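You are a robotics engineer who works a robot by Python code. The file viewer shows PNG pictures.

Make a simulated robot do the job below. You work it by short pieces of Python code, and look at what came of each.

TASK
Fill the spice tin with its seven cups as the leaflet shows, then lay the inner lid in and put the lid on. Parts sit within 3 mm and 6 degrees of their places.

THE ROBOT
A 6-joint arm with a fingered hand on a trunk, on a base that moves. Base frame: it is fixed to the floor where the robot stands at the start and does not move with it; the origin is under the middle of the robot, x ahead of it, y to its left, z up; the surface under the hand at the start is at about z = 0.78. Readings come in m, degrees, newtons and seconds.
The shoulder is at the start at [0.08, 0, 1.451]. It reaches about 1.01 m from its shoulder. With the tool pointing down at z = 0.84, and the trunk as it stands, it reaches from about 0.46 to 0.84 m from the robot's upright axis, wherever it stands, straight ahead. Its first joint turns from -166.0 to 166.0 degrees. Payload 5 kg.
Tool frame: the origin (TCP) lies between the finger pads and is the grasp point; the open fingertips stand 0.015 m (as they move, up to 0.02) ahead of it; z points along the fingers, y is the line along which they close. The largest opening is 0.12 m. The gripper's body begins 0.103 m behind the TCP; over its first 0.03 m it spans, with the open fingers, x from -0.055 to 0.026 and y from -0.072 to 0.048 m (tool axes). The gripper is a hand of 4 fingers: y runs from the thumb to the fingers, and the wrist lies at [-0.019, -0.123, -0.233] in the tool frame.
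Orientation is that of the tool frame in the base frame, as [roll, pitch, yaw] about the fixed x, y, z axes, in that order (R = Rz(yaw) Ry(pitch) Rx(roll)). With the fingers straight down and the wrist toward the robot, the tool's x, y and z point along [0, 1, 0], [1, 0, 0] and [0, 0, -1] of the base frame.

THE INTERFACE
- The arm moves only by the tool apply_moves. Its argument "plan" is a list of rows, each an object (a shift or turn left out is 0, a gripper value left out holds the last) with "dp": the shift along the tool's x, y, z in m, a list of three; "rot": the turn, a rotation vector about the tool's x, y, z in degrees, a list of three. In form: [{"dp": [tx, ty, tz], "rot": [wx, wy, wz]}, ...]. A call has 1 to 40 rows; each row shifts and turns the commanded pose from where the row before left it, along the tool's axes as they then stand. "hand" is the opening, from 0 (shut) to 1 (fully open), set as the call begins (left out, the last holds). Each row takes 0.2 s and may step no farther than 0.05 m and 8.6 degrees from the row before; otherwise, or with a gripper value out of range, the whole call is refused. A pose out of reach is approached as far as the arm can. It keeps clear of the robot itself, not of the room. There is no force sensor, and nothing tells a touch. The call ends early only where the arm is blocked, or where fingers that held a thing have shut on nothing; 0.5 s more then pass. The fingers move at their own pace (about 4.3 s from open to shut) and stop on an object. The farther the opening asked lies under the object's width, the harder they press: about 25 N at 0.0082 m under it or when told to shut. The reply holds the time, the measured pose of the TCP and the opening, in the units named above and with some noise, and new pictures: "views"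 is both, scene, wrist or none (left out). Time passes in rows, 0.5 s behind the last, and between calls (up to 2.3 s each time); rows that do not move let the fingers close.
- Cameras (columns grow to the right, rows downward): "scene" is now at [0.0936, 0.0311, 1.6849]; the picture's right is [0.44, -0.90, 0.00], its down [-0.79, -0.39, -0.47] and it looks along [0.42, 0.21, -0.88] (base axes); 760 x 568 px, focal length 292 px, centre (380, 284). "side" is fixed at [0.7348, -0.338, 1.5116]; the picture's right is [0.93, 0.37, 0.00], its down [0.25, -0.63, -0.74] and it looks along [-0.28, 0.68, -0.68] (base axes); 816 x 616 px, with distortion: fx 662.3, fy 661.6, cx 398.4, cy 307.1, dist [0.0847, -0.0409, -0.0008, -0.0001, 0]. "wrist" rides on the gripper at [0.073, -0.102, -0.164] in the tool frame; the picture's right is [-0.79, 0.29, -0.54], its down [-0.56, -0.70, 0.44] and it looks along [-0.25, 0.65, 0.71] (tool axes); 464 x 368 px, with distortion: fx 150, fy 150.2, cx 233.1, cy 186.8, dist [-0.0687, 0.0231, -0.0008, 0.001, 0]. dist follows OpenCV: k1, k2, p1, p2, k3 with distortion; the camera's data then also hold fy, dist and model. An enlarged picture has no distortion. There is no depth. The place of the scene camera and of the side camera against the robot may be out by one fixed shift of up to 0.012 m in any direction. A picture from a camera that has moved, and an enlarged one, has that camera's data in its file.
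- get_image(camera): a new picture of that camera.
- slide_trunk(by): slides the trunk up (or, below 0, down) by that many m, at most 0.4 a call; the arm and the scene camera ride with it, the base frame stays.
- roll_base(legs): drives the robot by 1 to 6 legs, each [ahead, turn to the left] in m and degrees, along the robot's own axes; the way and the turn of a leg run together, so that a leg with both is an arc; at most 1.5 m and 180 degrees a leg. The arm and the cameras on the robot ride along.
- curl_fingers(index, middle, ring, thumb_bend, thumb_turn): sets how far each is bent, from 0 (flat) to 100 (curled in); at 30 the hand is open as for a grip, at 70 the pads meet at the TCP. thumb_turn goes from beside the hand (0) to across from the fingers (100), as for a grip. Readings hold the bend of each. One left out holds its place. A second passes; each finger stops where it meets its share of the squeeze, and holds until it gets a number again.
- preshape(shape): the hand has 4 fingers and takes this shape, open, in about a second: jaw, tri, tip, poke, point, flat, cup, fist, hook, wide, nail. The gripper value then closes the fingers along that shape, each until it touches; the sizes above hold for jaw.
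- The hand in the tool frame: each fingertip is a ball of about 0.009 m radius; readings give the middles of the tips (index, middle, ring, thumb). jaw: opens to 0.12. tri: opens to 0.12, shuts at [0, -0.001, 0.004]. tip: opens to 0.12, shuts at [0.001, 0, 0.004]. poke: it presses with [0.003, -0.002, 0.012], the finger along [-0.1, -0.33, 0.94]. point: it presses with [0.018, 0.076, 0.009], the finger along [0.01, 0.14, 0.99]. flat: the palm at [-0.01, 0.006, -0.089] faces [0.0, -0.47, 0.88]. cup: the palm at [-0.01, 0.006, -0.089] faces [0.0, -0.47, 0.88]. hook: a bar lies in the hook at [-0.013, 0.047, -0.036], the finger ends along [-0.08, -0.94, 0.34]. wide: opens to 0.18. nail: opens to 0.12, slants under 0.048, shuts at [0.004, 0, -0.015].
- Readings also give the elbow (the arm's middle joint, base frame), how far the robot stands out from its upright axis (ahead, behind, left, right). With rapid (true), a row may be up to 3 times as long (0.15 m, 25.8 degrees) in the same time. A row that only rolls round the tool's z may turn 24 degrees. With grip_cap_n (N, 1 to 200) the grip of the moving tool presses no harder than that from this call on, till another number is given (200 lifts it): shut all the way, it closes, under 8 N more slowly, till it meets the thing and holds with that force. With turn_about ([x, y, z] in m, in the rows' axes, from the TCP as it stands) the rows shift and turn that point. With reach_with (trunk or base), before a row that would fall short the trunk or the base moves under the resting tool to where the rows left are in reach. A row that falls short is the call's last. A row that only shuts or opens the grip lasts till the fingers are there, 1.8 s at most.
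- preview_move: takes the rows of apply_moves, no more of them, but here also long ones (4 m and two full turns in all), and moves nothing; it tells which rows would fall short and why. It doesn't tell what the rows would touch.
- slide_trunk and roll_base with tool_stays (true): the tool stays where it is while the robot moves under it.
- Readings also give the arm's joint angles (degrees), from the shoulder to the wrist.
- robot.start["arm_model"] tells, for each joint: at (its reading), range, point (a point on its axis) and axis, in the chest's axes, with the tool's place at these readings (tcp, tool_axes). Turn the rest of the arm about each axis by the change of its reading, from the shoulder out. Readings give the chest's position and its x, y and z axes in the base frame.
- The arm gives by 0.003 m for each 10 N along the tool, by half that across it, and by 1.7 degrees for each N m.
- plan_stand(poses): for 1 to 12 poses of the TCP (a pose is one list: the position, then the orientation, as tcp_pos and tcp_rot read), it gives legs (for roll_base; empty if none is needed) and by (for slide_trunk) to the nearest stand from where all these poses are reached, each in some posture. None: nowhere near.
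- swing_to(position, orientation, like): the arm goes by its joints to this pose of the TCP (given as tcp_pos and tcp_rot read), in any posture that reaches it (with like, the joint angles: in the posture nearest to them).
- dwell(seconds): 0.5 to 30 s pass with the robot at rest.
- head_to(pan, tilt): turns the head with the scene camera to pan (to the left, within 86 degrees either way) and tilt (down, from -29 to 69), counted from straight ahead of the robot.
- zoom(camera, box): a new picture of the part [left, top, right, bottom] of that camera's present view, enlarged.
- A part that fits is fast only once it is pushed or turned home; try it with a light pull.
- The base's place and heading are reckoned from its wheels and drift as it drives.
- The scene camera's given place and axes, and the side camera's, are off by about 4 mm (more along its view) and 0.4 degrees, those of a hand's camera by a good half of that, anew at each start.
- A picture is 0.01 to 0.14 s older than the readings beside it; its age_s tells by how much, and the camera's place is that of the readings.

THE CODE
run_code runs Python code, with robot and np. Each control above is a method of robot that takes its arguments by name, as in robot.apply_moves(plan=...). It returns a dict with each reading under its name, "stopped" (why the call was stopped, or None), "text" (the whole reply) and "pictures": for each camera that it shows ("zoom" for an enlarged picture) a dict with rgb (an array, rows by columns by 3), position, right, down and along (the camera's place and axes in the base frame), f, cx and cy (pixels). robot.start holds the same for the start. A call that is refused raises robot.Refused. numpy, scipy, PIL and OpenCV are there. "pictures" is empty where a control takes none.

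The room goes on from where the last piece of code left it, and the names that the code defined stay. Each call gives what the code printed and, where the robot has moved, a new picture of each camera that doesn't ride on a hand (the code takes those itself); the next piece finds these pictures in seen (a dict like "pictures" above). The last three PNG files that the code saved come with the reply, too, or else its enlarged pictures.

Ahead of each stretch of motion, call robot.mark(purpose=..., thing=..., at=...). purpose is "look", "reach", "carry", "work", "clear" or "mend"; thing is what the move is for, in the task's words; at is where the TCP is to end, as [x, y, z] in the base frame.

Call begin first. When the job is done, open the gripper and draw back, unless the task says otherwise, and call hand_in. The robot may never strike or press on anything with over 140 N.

Request:
begin()

```text
The code runs in /workdir/runs/start0.
t: 0.0
tcp_pos: [0.5251, 0.2226, 1.0133]
tcp_rot: [180.0, -0.1, 89.9]
grip_width: 0.1196
shape: jaw
bend: [30.0, 30.0, 30.0, 30.0, 97.0]
fingertips: [[0.0078, 0.0682, 0.0036], [-0.0146, 0.0688, 0.005], [-0.036, 0.0695, -0.0003], [-0.0003, -0.0688, 0.0019]]
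joint angles: [-32.4, 8.6, 0.0, 122.2, -19.0, -97.9, 24.1]
elbow: [0.1646, 0.0538, 1.0553]
trunk travel left (down, up): [-0.731, 0.109]
robot x, y, heading: [0.0017, 0.0015, -0.2]
stands out: [0.617, 0.296, 0.338, 0.338]
chest position: [-0.0008, -0.0001, 1.4514]
chest axes: [[1.0, 0.0, -0.0001], [0.0, 1.0, -0.0001], [0.0001, 0.0001, 1.0]]
head pan, tilt: [26.0, 62.0]
at 0 s; pictures: scene, side
```

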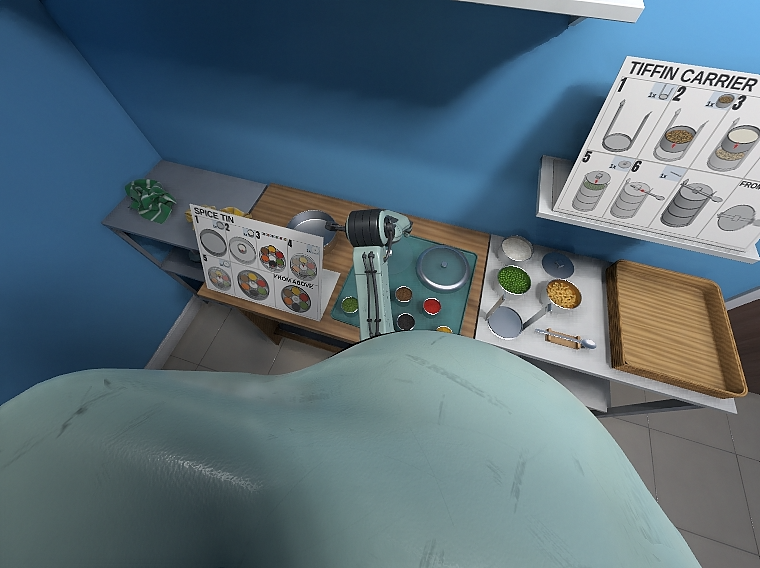

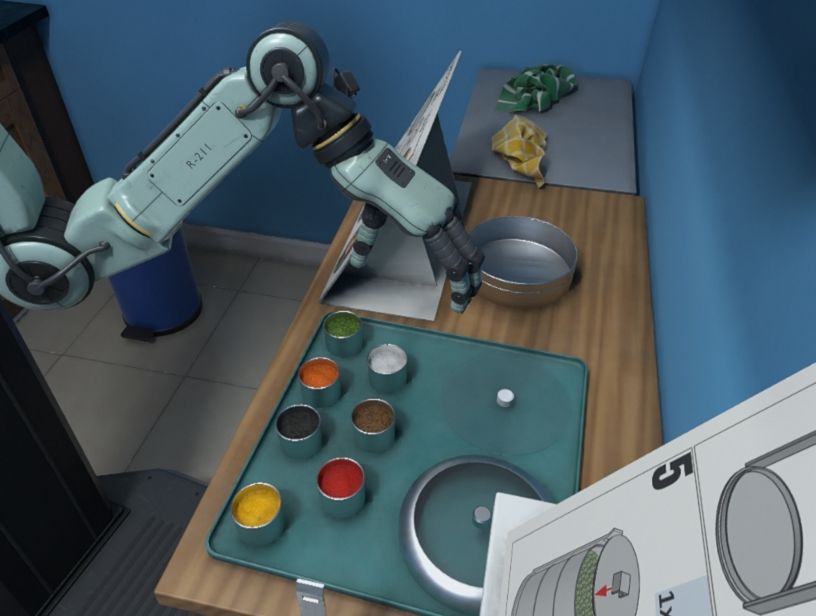

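```python
from PIL import Image
import cv2, json
def save(p,name):
    Image.fromarray(p['rgb']).save(name)
z=robot.zoom(camera='scene',box=[180,195,340,325]); zl=z['pictures']['zoom']; save(zl,'a.png')
print({k:v for k,v in zl.items() if k!='rgb'}, zl['rgb'].shape)
z=robot.zoom(camera='scene',box=[280,195,490,345]); save(z['pictures']['zoom'],'b.png')
w=robot.get_image(camera='wrist'); save(w['pictures']['wrist'],'c.png')
print({k:v for k,v in w['pictures']['wrist'].items() if k!='rgb'})
print({k:v for k,v in robot.start.items() if k not in('pictures','text')})
```

```text
{'position': array([0.0936, 0.0311, 1.6849]), 'right': array([ 0.438, -0.899,  0.   ]), 'down': array([-0.7934, -0.3866, -0.4702]), 'along': array([ 0.4227,  0.2059, -0.8826]), 'f': 1277.5, 'cx': 904.3, 'cy': 388.9, 'age_s': 0.027} (568, 760, 3)
{'position': array([0.4234, 0.2972, 1.1783]), 'right': array([ 0.2871, -0.789 ,  0.5432]), 'down': array([-0.7006, -0.5596, -0.4426]), 'along': array([ 0.6533, -0.2535, -0.7134]), 'f': 150.0, 'cx': 233.1, 'cy': 186.8, 'fy': 150.2, 'dist': array([-0.0687,  0.0231, -0.0008,  0.001 ,  0.    ]), 'model': 'radial', 'age_s': 0.033}
{'stopped': None, 't': 0.0, 'tcp_pos': [0.5251, 0.2226, 1.0133], 'tcp_rot': [180.0, -0.1, 89.9], 'grip_width': 0.1196, 'shape': 'jaw', 'bend': [30.0, 30.0, 30.0, 30.0, 97.0], 'fingertips': [[0.0078, 0.0682, 0.0036], [-0.0146, 0.0688, 0.005], [-0.036, 0.0695, -0.0003], [-0.0003, -0.0688, 0.0019]], 'joint angles': [-32.4, 8.6, 0.0, 122.2, -19.0, -97.9, 24.1], 'elbow': [0.1646, 0.0538, 1.0553], 'trunk travel left (down, up)': [-0.731, 0.109], 'robot x, y, heading': [0.0017, 0.0015, -0.2], 'stands out': [0.617, 0.296, 0.338, 0.338], 'chest position': [-0.0008, -0.0001, 1.4514], 'chest axes': [[1.0, 0.0, -0.0001], [0.0, 1.0, -0.0001], [0.0001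, 0.0001, 1.0]], 'head pan, tilt': [26.0, 62.0], 'arm_model': {'at': [-32.36, 8.59, 0.0, 122.22, -18.96, -97.89, 24.15], 'range': [[-164.0, 164.0], [-66.0, 124.0], [0.0, 0.0], [2.0, 147.0], [-164.0, 164.0], [-115.0, 115.0], [-172.0, 172.0]], 'point': [[0.0799, -0.0001, 0.1051], [0.0799, -0.0001, 0.0001], [0.0953, 0.0097, -0.1207], [0.1636, 0.053, -0.3967], [0.2545, 0.1106, -0.3549], [0.4023, 0.2042, -0.2038], [0.4444, 0.2042, -0.2597]], 'axis': [[0.0001, 0.0001, -1.0], [0.5353, -0.8447, 0.0], [0.0, 0.0, 0.0], [0.5353, -0.8447, 0.0], [0.6393, 0.4051, 0.6536], [0.3269, -0.9125, 0.2459], [0.6018, 0.0004, -0.7987]], 'slides': [False, False, False, False, False, False, False], 'tcp': [0.5252, 0.2237, -0.4368], 'tool_axes': [[-0.0002, 1.0, 0.0003], [1.0, 0.0002, -0.0001], [-0.0001, 0.0003, -1.0]]}}
at 0 s; pictures: a.png, b.png, c.png
```

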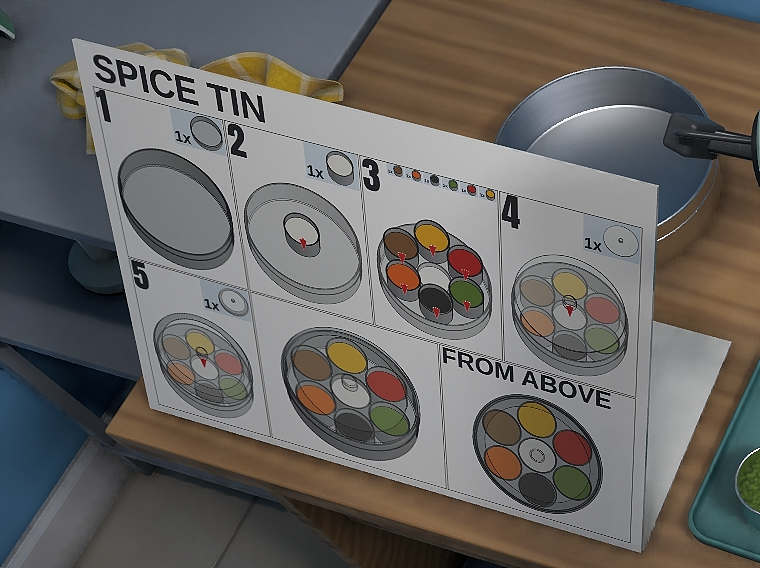

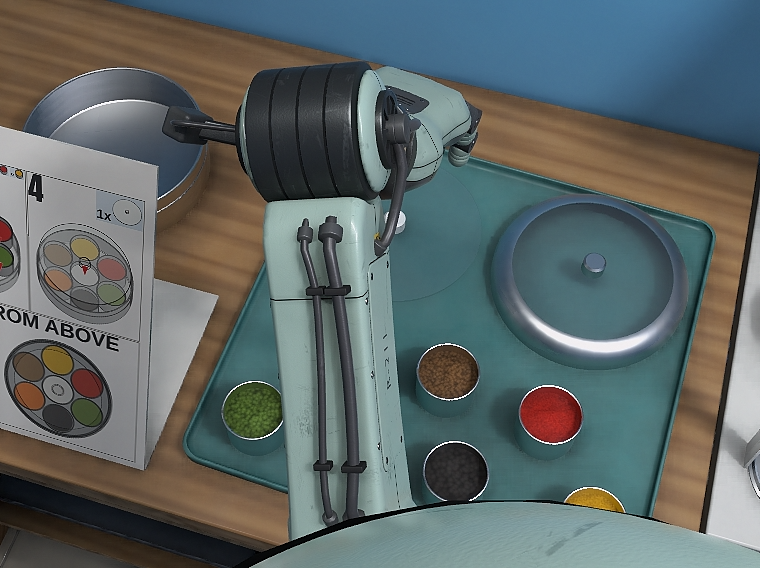

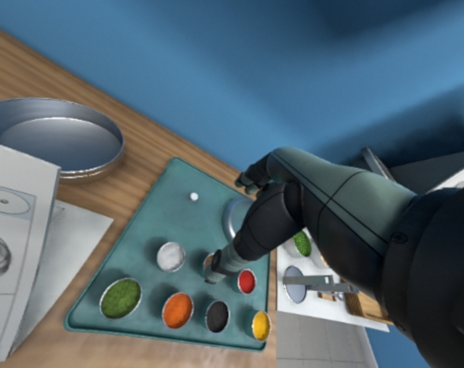

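```python
z=robot.zoom(camera='scene',box=[245,222,300,282]); save(z['pictures']['zoom'],'a.png')
z=robot.zoom(camera='scene',box=[230,260,330,325]); save(z['pictures']['zoom'],'b.png')
z=robot.zoom(camera='scene',box=[185,205,265,300]); save(z['pictures']['zoom'],'c.png')
```

```text
at 0 s; pictures: a.png, b.png, c.png
```

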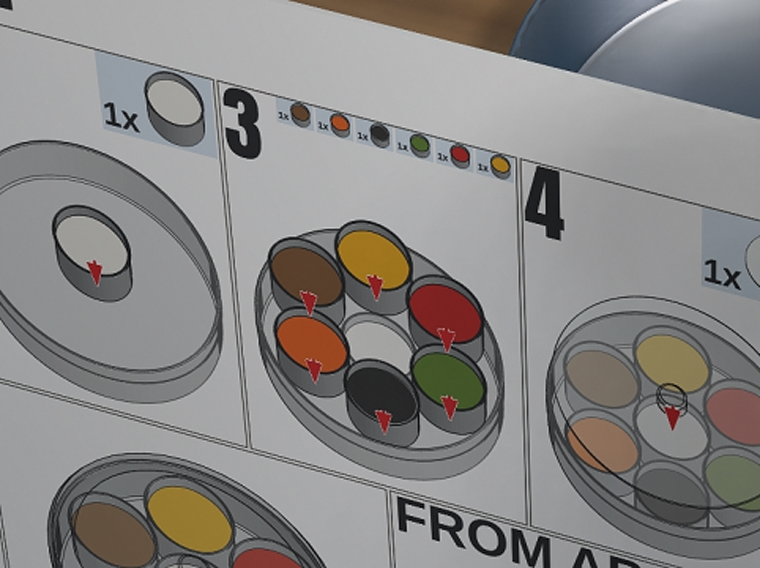

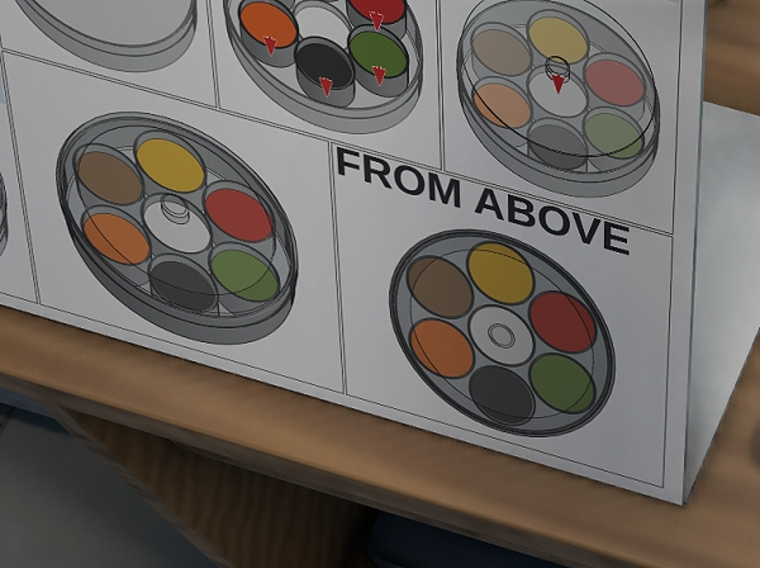

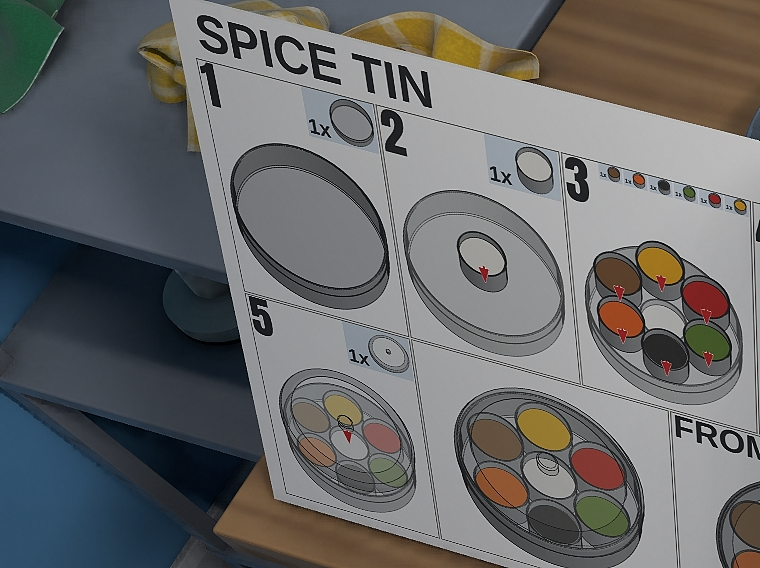

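```python
Z={}
def zoom(cam,box,name=None):
    z=robot.zoom(camera=cam,box=box)['pictures']['zoom']
    if name: save(z,name)
    return z
Z['s_cups']=zoom('side',[200,295,460,560],'a.png')
Z['s_tin']=zoom('side',[450,200,600,320],'b.png')
Z['s_lids']=zoom('side',[380,340,620,616],'c.png')
for k,z in Z.items(): print(k,{k:v for k,v in z.items() if k!='rgb'}, z['rgb'].shape)
print({k:v for k,v in robot.start['pictures']['side'].items() if k!='rgb'})
```

```text
s_cups {'position': array([ 0.7348, -0.338 ,  1.5116]), 'right': array([0.9272, 0.3746, 0.    ]), 'down': array([ 0.2531, -0.6265, -0.7372]), 'along': array([-0.2761,  0.6835, -0.6757]), 'f': 1543.6, 'cx': 565.8, 'cy': 28.2, 'age_s': 0.091} (612, 816, 3)
s_tin {'position': array([ 0.7348, -0.338 ,  1.5116]), 'right': array([0.9272, 0.3746, 0.    ]), 'down': array([ 0.2531, -0.6265, -0.7372]), 'along': array([-0.2761,  0.6835, -0.6757]), 'f': 3383.5, 'cx': -234.9, 'cy': 545.8, 'age_s': 0.091} (612, 816, 3)
s_lids {'position': array([ 0.7348, -0.338 ,  1.5116]), 'right': array([0.9272, 0.3746, 0.    ]), 'down': array([ 0.2531, -0.6265, -0.7372]), 'along': array([-0.2761,  0.6835, -0.6757]), 'f': 1490.6, 'cx': 181.3, 'cy': -73.7, 'age_s': 0.091} (612, 816, 3)
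{'position': array([ 0.7348, -0.338 ,  1.5116]), 'right': array([0.9272, 0.3746, 0.    ]), 'down': array([ 0.2531, -0.6265, -0.7372]), 'along': array([-0.2761,  0.6835, -0.6757]), 'f': 662.3, 'cx': 398.4, 'cy': 307.1, 'fy': 661.6, 'dist': array([ 0.0847, -0.0409, -0.0008, -0.0001,  0.    ]), 'model': 'radial', 'age_s': 0.091}
at 0 s; pictures: a.png, b.png, c.png
```

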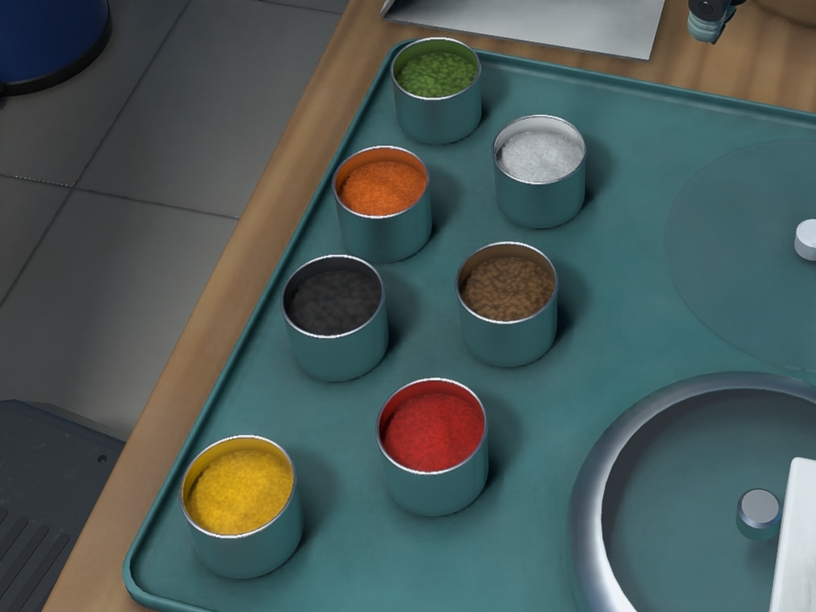

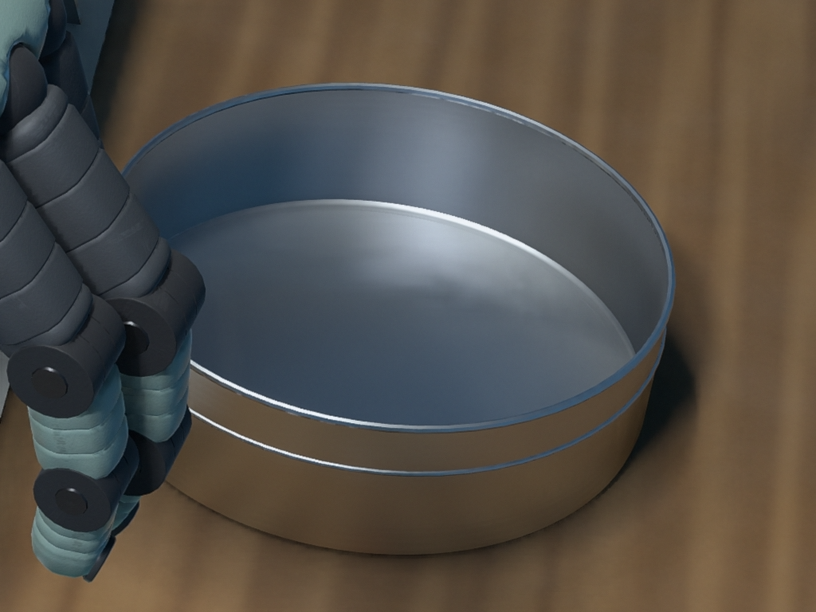

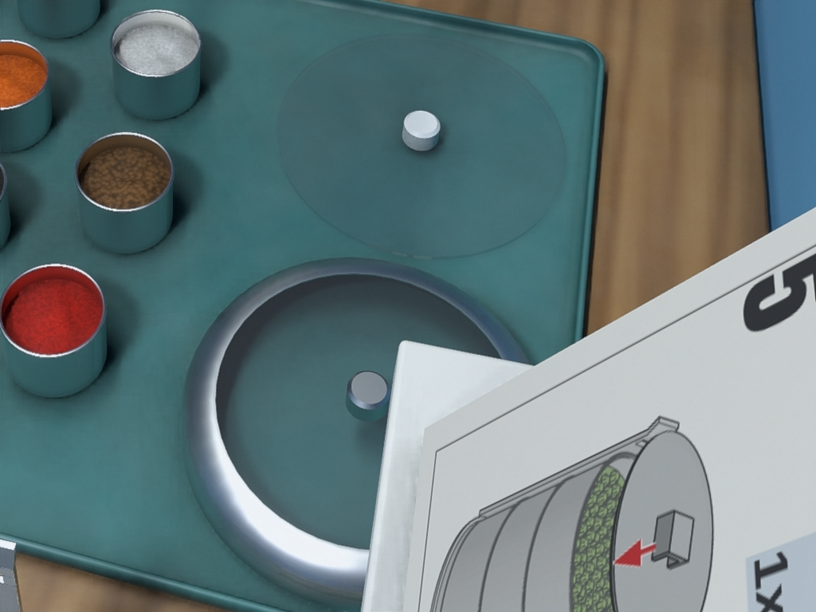

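```python
from scipy.optimize import least_squares
from scipy.spatial.transform import Rotation as Rot
from scipy import ndimage as ndi
def camR(p):
    M=np.array([p['right'],p['down'],p['along']],float)
    U,S,Vt=np.linalg.svd(M); return U@Vt
def proj(p,X):
    X=np.atleast_2d(X); c=(X-p['position'])@camR(p).T
    x=c[:,0]/c[:,2]; y=c[:,1]/c[:,2]
    if 'dist' in p and p['dist'] is not None:
        k1,k2,p1,p2,k3=p['dist']; r2=x*x+y*y; g=1+k1*r2+k2*r2**2+k3*r2**3
        x,y=x*g+2*p1*x*y+p2*(r2+2*x*x), y*g+p1*(r2+2*y*y)+2*p2*x*y
    return np.c_[p['f']*x+p['cx'],p.get('fy',p['f'])*y+p['cy']]
def ray(p,uv):
    uv=np.atleast_2d(np.array(uv,float))
    if 'dist' in p and p['dist'] is not None:
        K=np.array([[p['f'],0,p['cx']],[0,p.get('fy',p['f']),p['cy']],[0,0,1]])
        n=cv2.undistortPointsIter(uv[:,None,:],K,np.array(p['dist'],float),None,None,(3,100,1e-9))[:,0]
    else: n=np.c_[(uv[:,0]-p['cx'])/p['f'],(uv[:,1]-p['cy'])/p['f']]
    d=np.c_[n,np.ones(len(n))]@camR(p); return d/np.linalg.norm(d,axis=1)[:,None]
def onz(p,uv,z):
    d=ray(p,uv); t=(z-p['position'][2])/d[:,2]; return p['position']+d*t[:,None]
def tri(obs):
    A=np.zeros((3,3));b=np.zeros(3);L=[]
    for p,uv in obs:
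        d=ray(p,uv)[0]; M=np.eye(3)-np.outer(d,d); A+=M; b+=M@p['position']; L.append((M,p['position']))
    X=np.linalg.solve(A,b); return X,[np.linalg.norm(M@(X-o)) for M,o in L]
np.set_printoptions(precision=4,suppress=True,linewidth=160)
Z['h_all']=zoom('scene',[280,195,490,345])
W0=w['pictures']['wrist']
for n,a,b,c in [('brown',(448,371),(507,282),None),('red',(550,414),(432,426),(246.5,281)),('black',(455,471),(334,296),(217,317)),('green',(253,410),(436,68),(121,298))]:
    print(n,tri([(Z['h_all'],a),(Z['s_cups'],b)]))
    if c: print('  w',tri([(W0,c),(Z['s_cups'],b)]),tri([(W0,c),(Z['h_all'],a)]))
print('lidknob',tri([(Z['h_all'],(595,262)),(Z['s_lids'],(368,387))]))
print('inner knob',tri([(W0,(194,196)),(Z['s_lids'],(422,124))]))
Z['h_tin']=zoom('scene',[280,200,350,260],'a.png')
Z['h_lid']=zoom('scene',[380,232,485,300],'b.png')
Z['h_cups']=zoom('scene',[335,275,460,340],'c.png')
```

```text
brown (array([0.5039, 0.1453, 0.8305]), [np.float64(0.0006617342009295935), np.float64(0.0006617342009296475)])
red (array([0.5051, 0.0474, 0.8294]), [np.float64(0.00043208285865510305), np.float64(0.00043208285865505854)])
  w (array([0.5064, 0.0466, 0.8318]), [np.float64(0.0003469222224219316), np.float64(0.0003469222224218707)]) (array([0.5057, 0.0467, 0.8306]), [np.float64(0.0013987520194531796), np.float64(0.0013987520194533255)])
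black (array([0.4195, 0.1014, 0.8299]), [np.float64(0.0005539161719377691), np.float64(0.0005539161719378374)])
  w (array([0.42  , 0.1001, 0.8325]), [np.float64(0.0008561933176371564), np.float64(0.0008561933176370847)]) (array([0.4186, 0.1004, 0.8328]), [np.float64(0.0007117370720693203), np.float64(0.0007117370720692922)])
green (array([0.3937, 0.2845, 0.8305]), [np.float64(0.000834130751312072), np.float64(0.0008341307513123503)])
  w (array([0.3957, 0.2816, 0.8345]), [np.float64(0.00038684314158879223), np.float64(0.0003868431415889392)]) (array([0.394 , 0.2825, 0.8307]), [np.float64(0.0015440147925727024), np.float64(0.0015440147925726425)])
lidknob (array([0.6724, 0.0667, 0.8285]), [np.float64(0.0011780641352517412), np.float64(0.0011780641352519764)])
inner knob (array([0.6495, 0.2636, 0.8065]), [np.float64(0.0009973598393394237), np.float64(0.000997359839339348)])
at 0 s; pictures: a.png, b.png, c.png
```

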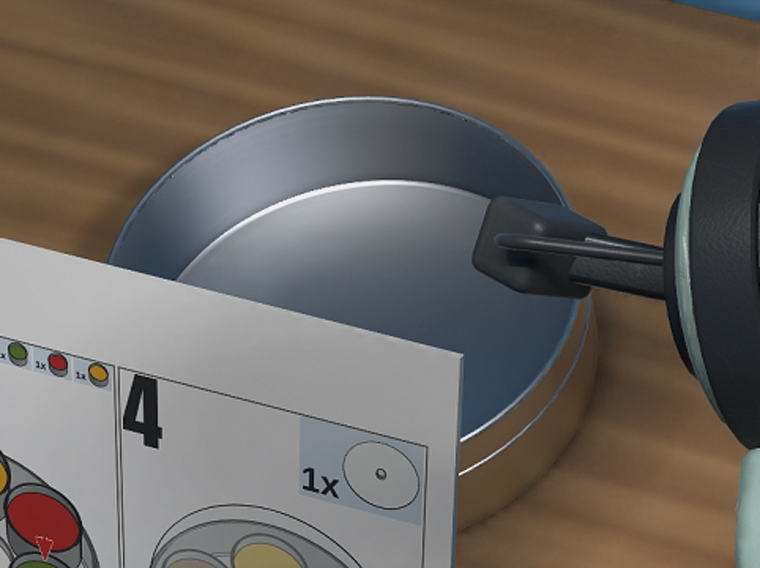

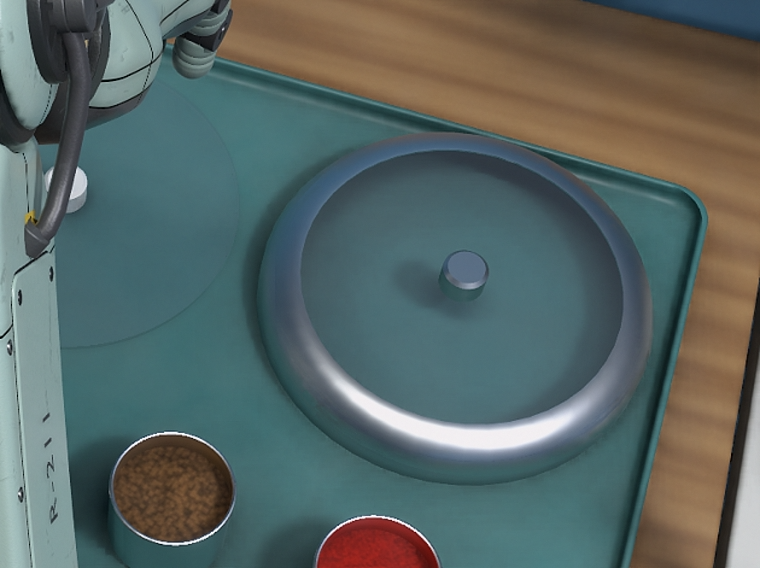

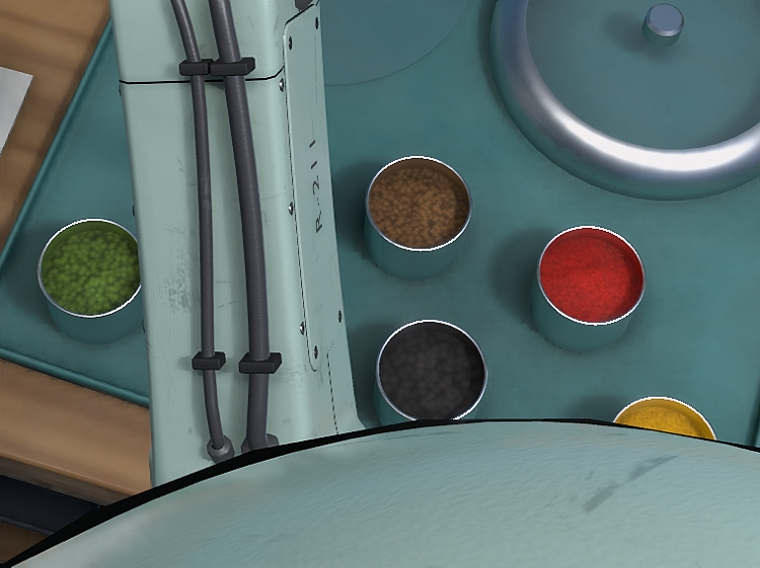

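```python
def circ(c,r,n=120,a0=0,a1=360):
    a=np.radians(np.linspace(a0,a1,n,endpoint=False)); return np.c_[c[0]+r*np.cos(a),c[1]+r*np.sin(a),np.full(n,c[2])]
def fit2d(P,c0,r0,fixr=False,sc=0.0003):
    f=lambda q: np.hypot(P[:,0]-q[0],P[:,1]-q[1])-(r0 if fixr else q[2])
    s=least_squares(f,[c0[0],c0[1],r0],loss='cauchy',f_scale=sc); return s.x,np.median(np.abs(s.fun))
def ridge(p,c,r,win=0.003,n=120,a0=0,a1=360,sig=1.0,mode='ridge'):
    g=p['rgb'].astype(float); g=g.min(axis=2) if mode=='ridge' else g.mean(axis=2)
    a=np.radians(np.linspace(a0,a1,n,endpoint=False)); out=[]
    H,Wd=g.shape
    for t in a:
        u=np.array([np.cos(t),np.sin(t),0]); tt=np.array([-np.sin(t),np.cos(t),0])
        X=np.array(c)+r*u; q=proj(p,[X,X+tt*1e-3,X+u*win])
        T=q[1]-q[0]; T/=np.linalg.norm(T); N=np.array([T[1],-T[0]]); wp=max(3,abs((q[2]-q[0])@N))
        s=np.arange(-wp-4*sig,wp+4*sig,0.25); L=q[0]+s[:,None]*N
        if L.min()<1 or L[:,0].max()>Wd-2 or L[:,1].max()>H-2: continue
        v=sum(ndi.map_coordinates(g,[(L+k*T)[:,1],(L+k*T)[:,0]],order=1) for k in (-1,0,1))/3
        if mode=='ridge': d=-ndi.gaussian_filter1d(v,sig*4,order=2)
        else: d=np.abs(ndi.gaussian_filter1d(v,sig*4,order=1))
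        d[np.abs(s)>wp]=-1e9
        out.append(L[np.argmax(d)])
    return np.array(out)
def fitrim(p,c,r,fixr=False,wins=(0.004,0.002,0.0015),**kw):
    c=np.array(c,float)
    for win in wins:
        uv=ridge(p,c,r,win,**kw); P=onz(p,uv,c[2]); q,e=fit2d(P,c,r,fixr); c[:2]=q[:2]; r=r if fixr else q[2]
    return c,r,e,uv
def draw(p,items,name,scale=1):
    im=cv2.resize(p['rgb'],None,fx=scale,fy=scale,interpolation=cv2.INTER_CUBIC).copy()
    for uv,col in items:
        for u in uv:
            if np.all(np.abs(u)<5000): cv2.circle(im,tuple(np.round(((u+0.5)*scale-0.5)*16).astype(int)),14,col,-1,cv2.LINE_AA,4)
    Image.fromarray(im).save(name)
SIDE=robot.start['pictures']['side']; SC=robot.start['pictures']['scene']
def zoomat(cam,X,half,name=None):
    p=SIDE if cam=='side' else robot.get_image(camera=cam)['pictures'][cam]
    u=proj(p,X)[0]; H,Wd=p['rgb'].shape[:2]; hw=half*Wd/H
    l=int(np.clip(u[0]-hw,0,Wd-2*hw)); t=int(np.clip(u[1]-half,0,H-2*half))
    return zoom(cam,[l,t,int(l+2*hw),int(t+2*half)],name)
pix={'green':(436,68),'white':(539,149),'orange':(381,182),'brown':(507,282),'black':(334,296),'red':(432,426),'yellow':(239,486)}
cups={};items=[];cupobs={}
for n,u in pix.items():
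    c=onz(Z['s_cups'],u,0.830)[0]
    zz=zoomat('side',c,52)
    c1,r,e,uv=fitrim(zz,c,0.028,sig=1.5); cups[n]=c1; cupobs[n]=[('side',zz,uv)]
    print(n,c1,round(r,5),round(e,5))
    if n=='red': draw(zz,[(uv,(255,0,255)),(proj(zz,circ([c1[0],c1[1],0.786],r,60)),(255,255,0))],'a.png')
    if n in('green','brown','red','black'):
        zz=zoomat('scene',c,47)
        c2,r,e,uv=fitrim(zz,c,0.028,sig=1.2); print('    scene',c2,round(r,5),round(e,5)); cupobs[n].append(('scene',zz,uv))
# tin
ps=[(135,163),(200,114),(280,90),(350,85),(450,97),(550,130),(620,180),(660,232),(673,280),(660,335),(610,380),(520,417),(420,429),(300,412),(230,385),(195,365)]
ph=[(112,255),(150,192),(220,135),(290,106),(360,98),(440,107),(510,138),(560,190),(580,310),(560,360),(520,405),(465,443)]
def res(q):
    return np.r_[[np.hypot(*(x[:2]-q[:2]))-q[3] for x in np.r_[onz(Z['s_tin'],ps,q[2]),onz(Z['h_tin'],ph,q[2])]]]
s=least_squares(res,[.6,.5,.84,.09]); print(s.x,np.abs(s.fun).max())
tin=s.x[:3].copy(); rt=s.x[3]
draw(Z['s_tin'],[(proj(Z['s_tin'],circ(tin,rt)),(255,0,255)),(proj(Z['s_tin'],circ([tin[0],tin[1],.78],rt)),(255,255,0))],'b.png')
```

```text
green [0.3934 0.286  0.83  ] 0.02777 0.00012
    scene [0.3937 0.2836 0.83  ] 0.02771 0.0001
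white [0.4807 0.246  0.83  ] 0.02757 0.00027
orange [0.4049 0.1869 0.83  ] 0.02769 0.00019
brown [0.5034 0.1465 0.83  ] 0.02772 0.00014
    scene [0.5034 0.1446 0.83  ] 0.02767 0.00011
black [0.4187 0.102  0.83  ] 0.02777 0.00012
    scene [0.4187 0.1002 0.83  ] 0.02769 0.00011
red [0.5048 0.048  0.83  ] 0.02775 0.00012
    scene [0.5045 0.0464 0.83  ] 0.02768 0.0001
yellow [ 0.431  -0.0189  0.83  ] 0.02777 0.00013
[0.5924 0.5525 0.838  0.0917] 0.002275697959577286
at 0 s; pictures: a.png, b.png
```

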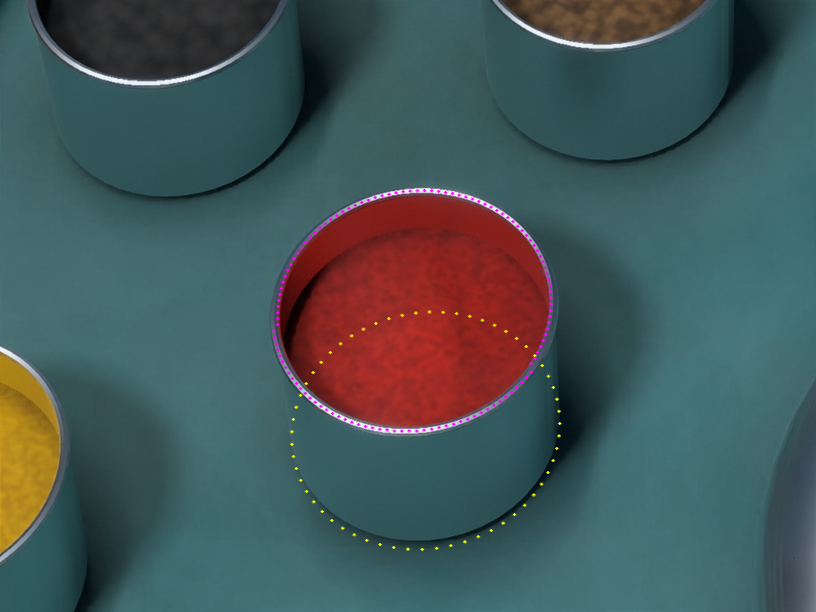

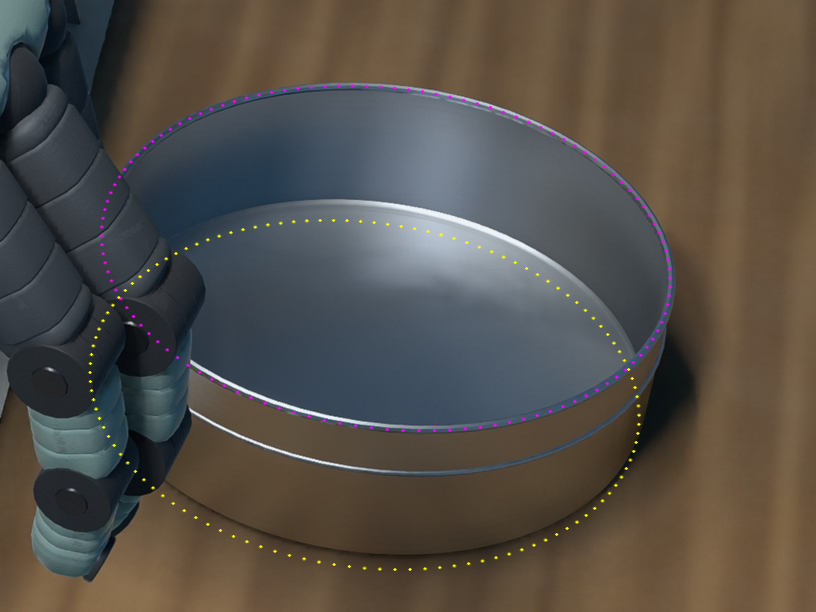

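```python
Z['s_hand']=zoom('side',[300,110,520,330],'a.png')
Z['s_leaf']=zoom('side',[200,10,560,330],'b.png')
Z['h_shelf']=zoom('scene',[480,40,760,300],'c.png')
```

```text
at 0 s; pictures: a.png, b.png, c.png
```

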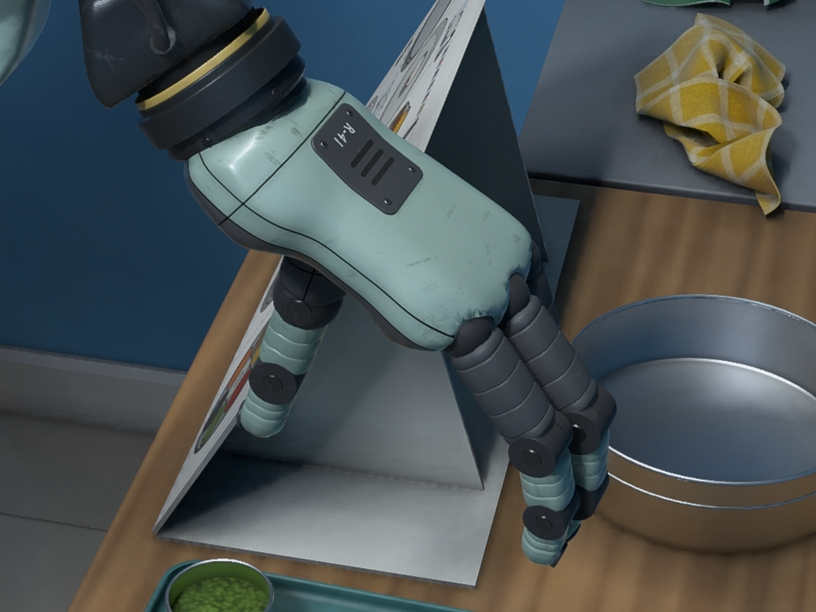

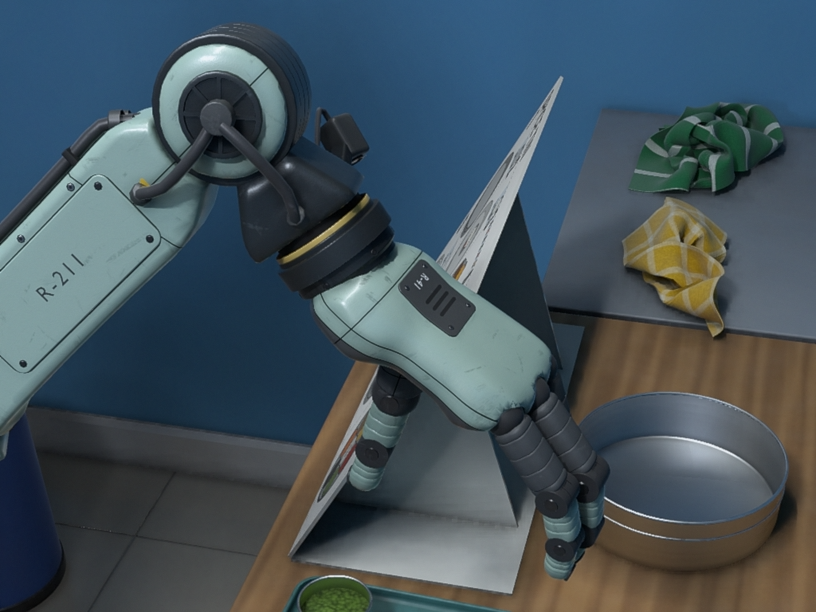

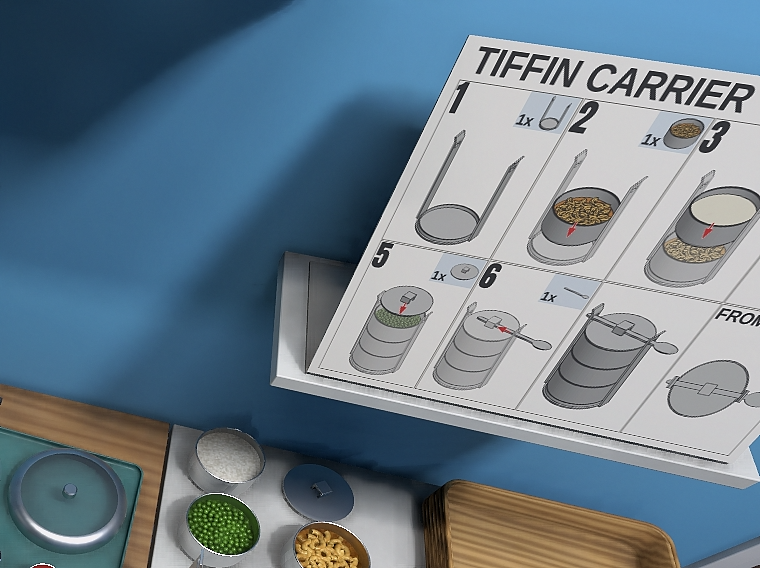

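```python
TL,e=tri([(zl,(73,39)),(Z['s_leaf'],(561,76))]); print('TL',TL,e)
BR,e=tri([(zl,(641,552)),(Z['s_leaf'],(290,555))]); print('BR',BR,e)
TR,e=tri([(zl,(657,185)),(W0,(59,168))]); print('TR',TR,e, onz(zl,(657,185),TL[2]))
BL=onz(zl,(150,408),BR[2])[0]; print('BL',BL)
TR=onz(zl,(657,185),TL[2])[0]
print('foot back',tri([(zl,(731,342)),(Z['s_leaf'],(513,593))]))
print('shelf corner',tri([(Z['h_shelf'],(271,376)),(Z['s_lids'],(402,342))]))
print('tiffin leaflet corner',tri([(Z['h_shelf'],(307,371)),(Z['s_lids'],(426,429))]))
print('table front',onz(SIDE,[(156,595),(352,203)],0.785),'back',onz(SIDE,[(645,197),(662,440)],0.785))
print('wall',onz(Z['h_shelf'],(285,251),1.19))
print('tray',onz(SIDE,[(207,548),(328,312),(588,360),(580,488)],0.795))
zz=zoom('scene',[270,268,330,324])
ex=(BR-BL);Lw=np.linalg.norm(ex);ex/=Lw; ey=(TR-BR);Lh=np.linalg.norm(ey); ey/=Lh; print(Lw,Lh,ex@ey)
u,v=np.meshgrid(np.linspace(-0.15,0,900),np.linspace(0.15,0,900))
X=BR+u.reshape(-1,1)*ex+v.reshape(-1,1)*ey; q=proj(zz,X).astype(np.float32)
im=cv2.remap(zz['rgb'],q[:,0].reshape(900,900),q[:,1].reshape(900,900),cv2.INTER_CUBIC); Image.fromarray(im).save('a.png')
# hand check
def Rof(r): return Rot.from_euler('xyz',r['tcp_rot'],degrees=True).as_matrix()
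def tips(r): return np.array(r['tcp_pos'])+np.array(r['fingertips'])@Rof(r).T
zz=zoom('side',[340,200,500,320])
items=[]
for t in tips(robot.start):
    d=np.linalg.norm(t-zz['position']); u=proj(zz,t)[0]; a=np.linspace(0,6.28,40); items.append((u+0.009/d*zz['f']*np.c_[np.cos(a),np.sin(a)],(255,0,0)))
draw(zz,items,'b.png')
items=[]
for t in tips(robot.start):
    rs=np.random.randn(150,3); rs/=np.linalg.norm(rs,axis=1)[:,None]; d=(t-W0['position']); d/=np.linalg.norm(d); rs-=np.outer(rs@d,d); rs/=np.linalg.norm(rs,axis=1)[:,None]
    items.append((proj(W0,t+0.009*rs),(255,0,0)))
for n,c in cups.items(): items.append((proj(W0,circ(c,0.0277,30)),(255,0,255)))
items.append((proj(W0,circ(tin,rt,90)),(255,0,255)))
draw(W0,items,'c.png',2.5)
```

```text
TL [0.3949 0.7916 1.0466] [np.float64(0.0008032859215420875), np.float64(0.0008032859215421352)]
BR [0.3141 0.3571 0.7894] [np.float64(0.0014431619799762658), np.float64(0.0014431619799761457)]
TR [0.4663 0.3842 1.0357] [np.float64(0.0017296301472209097), np.float64(0.001729630147221013)] [[0.4608 0.3802 1.0466]]
BL [0.2468 0.7669 0.7894]
foot back (array([0.5024, 0.3877, 0.7856]), [np.float64(0.0012648183468435556), np.float64(0.001264818346843514)])
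shelf corner (array([ 0.7053, -0.0972,  1.1345]), [np.float64(0.0005818349617951591), np.float64(0.0005818349617950908)])
tiffin leaflet corner (array([ 0.7187, -0.1282,  1.1456]), [np.float64(0.0015834747785349681), np.float64(0.0015834747785350173)])
table front [[ 0.3675 -0.1307  0.785 ]
 [ 0.241   0.6424  0.785 ]] back [[0.7652 0.8725 0.785 ]
 [0.8567 0.2865 0.785 ]]
wall [[ 0.8389 -0.0593  1.19  ]]
tray [[ 0.3924 -0.0696  0.795 ]
 [ 0.3427  0.3343  0.795 ]
 [ 0.7422  0.3844  0.795 ]
 [ 0.7707  0.1661  0.795 ]]
0.4152110161000597 0.29697510378728886 0.003422198416155381
at 0 s; pictures: a.png, b.png, c.png
```

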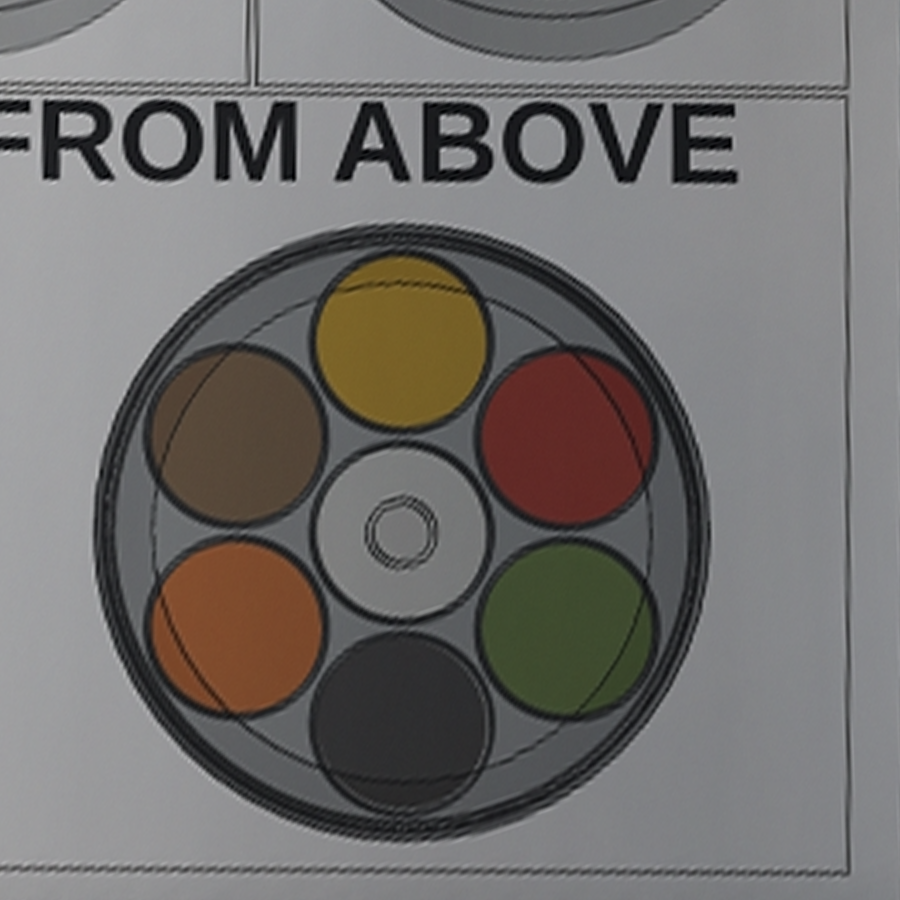

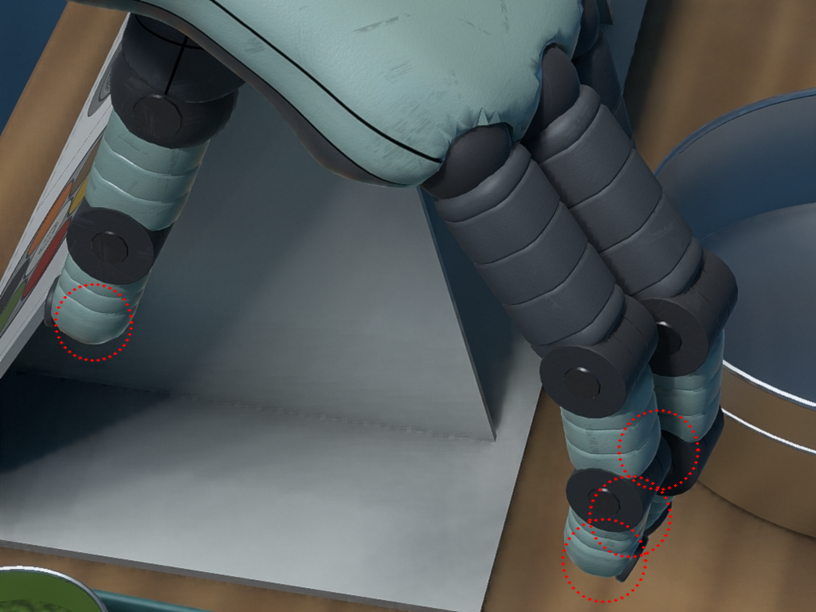

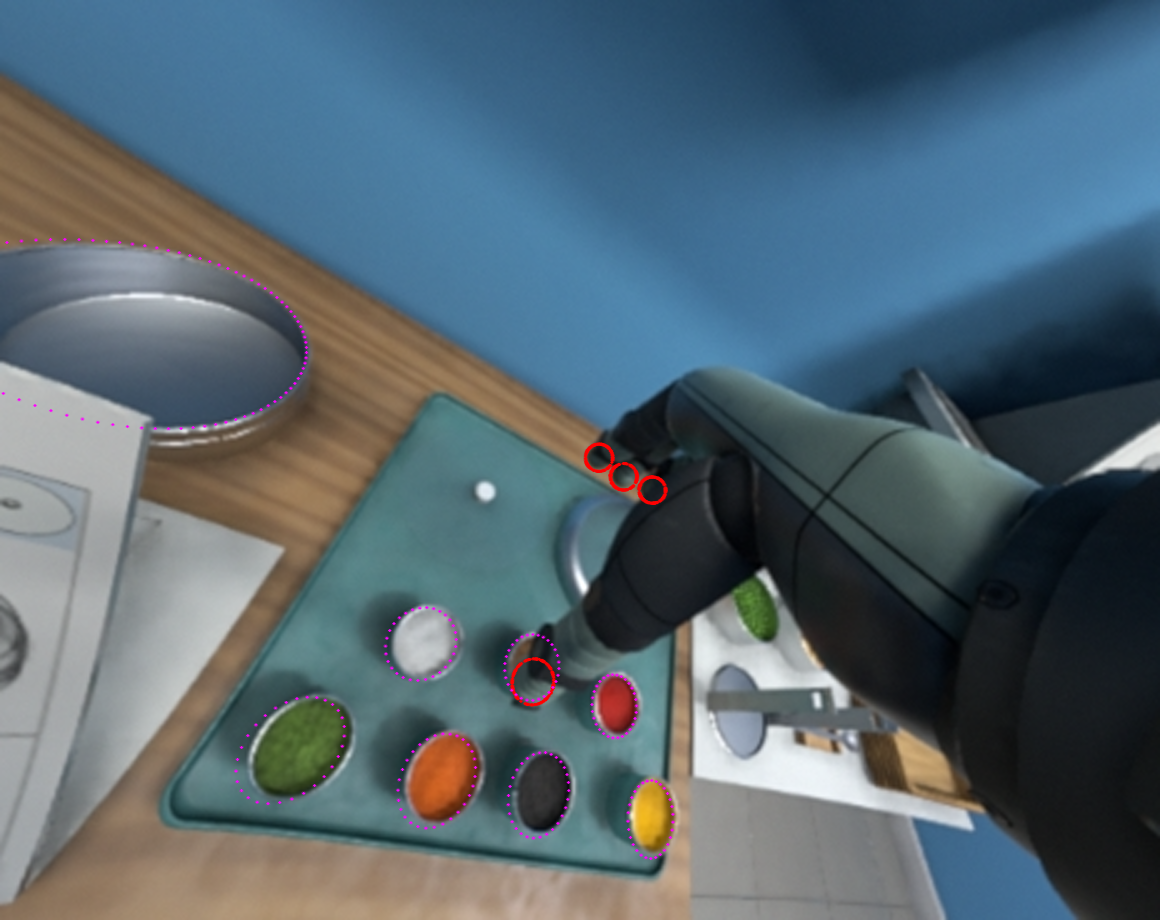

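```python
AM=robot.start['arm_model']; Q0=np.array(AM['at']); PT=np.array(AM['point']); AX=np.array(AM['axis']); RNG=np.array(AM['range'])
TCP0=np.array(AM['tcp']); TR0=np.array(AM['tool_axes']).T
def fkall(q):
    T=np.eye(4); Ts=[]
    for i in range(7):
        if i!=2:
            a=AX[i]/np.linalg.norm(AX[i]); R=cv2.Rodrigues(a*np.radians(q[i]-Q0[i]))[0]; M=np.eye(4); M[:3,:3]=R; M[:3,3]=PT[i]-R@PT[i]; T=T@M
        Ts.append(T)
    return Ts
ch=np.array(robot.start['chest position'])
Z['s_arm']=zoom('side',[0,0,480,340])
p=Z['s_arm']
fa=AX[4]/np.linalg.norm(AX[4]); fs=AX[3]/np.linalg.norm(AX[3]); fn=np.cross(fs,fa)
Wc=PT[5]+ch
print('fn',fn,'elbow rel',(PT[3]-PT[5])@fa,(PT[3]-PT[5])@fn)
def onplane(p,uv,o,n):
    d=ray(p,uv); t=((o-p['position'])@n)/(d@n); return p['position']+d*t[:,None]
items=[(proj(p,PT[[3,4,5,6]]+ch),(255,0,0))]
for s_ in (0.035,):
    for nn in (-0.1,-0.05,0,0.05):
        items.append((proj(p,[Wc+fs*s_+fn*nn+fa*t for t in np.arange(-0.35,0.06,0.01)]),(255,255,0)))
draw(p,items,'a.png',1.5)
X=onplane(Z['h_all'],[(266,210),(380,205),(272,300),(368,300),(288,480),(378,480),(240,130),(392,130),(418,125),(165,125),(200,110)],Wc,fn)-Wc
print(np.c_[X@fa,X@fs])
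zoom('scene',[170,260,370,380],'b.png'); Z['s_base']=zoom('side',[0,380,300,616],'c.png')
for z_ in (0.1,0.2,0.3): print(onz(SIDE,[(100,472),(165,468),(205,487),(128,510)],z_))
```

```text
fn [-0.5521 -0.3499  0.7568] elbow rel -0.3399308819200829 0.03868505214336444
[[-0.0376 -0.0333]
 [-0.0405  0.0271]
 [-0.0859 -0.0351]
 [-0.091   0.0164]
 [-0.1887 -0.0368]
 [-0.1943  0.0135]
 [ 0.0048 -0.0424]
 [-0.002   0.0365]
 [-0.0006  0.0503]
 [ 0.0107 -0.0804]
 [ 0.0167 -0.0617]]
[[-0.2943  0.2628  0.1   ]
 [-0.1554  0.3289  0.1   ]
 [-0.0335  0.3194  0.1   ]
 [-0.1638  0.2037  0.1   ]]
[[-0.2214  0.2203  0.2   ]
 [-0.0923  0.2817  0.2   ]
 [ 0.0209  0.2728  0.2   ]
 [-0.1002  0.1653  0.2   ]]
[[-0.1485  0.1777  0.3   ]
 [-0.0293  0.2344  0.3   ]
 [ 0.0753  0.2262  0.3   ]
 [-0.0365  0.1269  0.3   ]]
at 0 s; pictures: a.png, b.png, c.png
```

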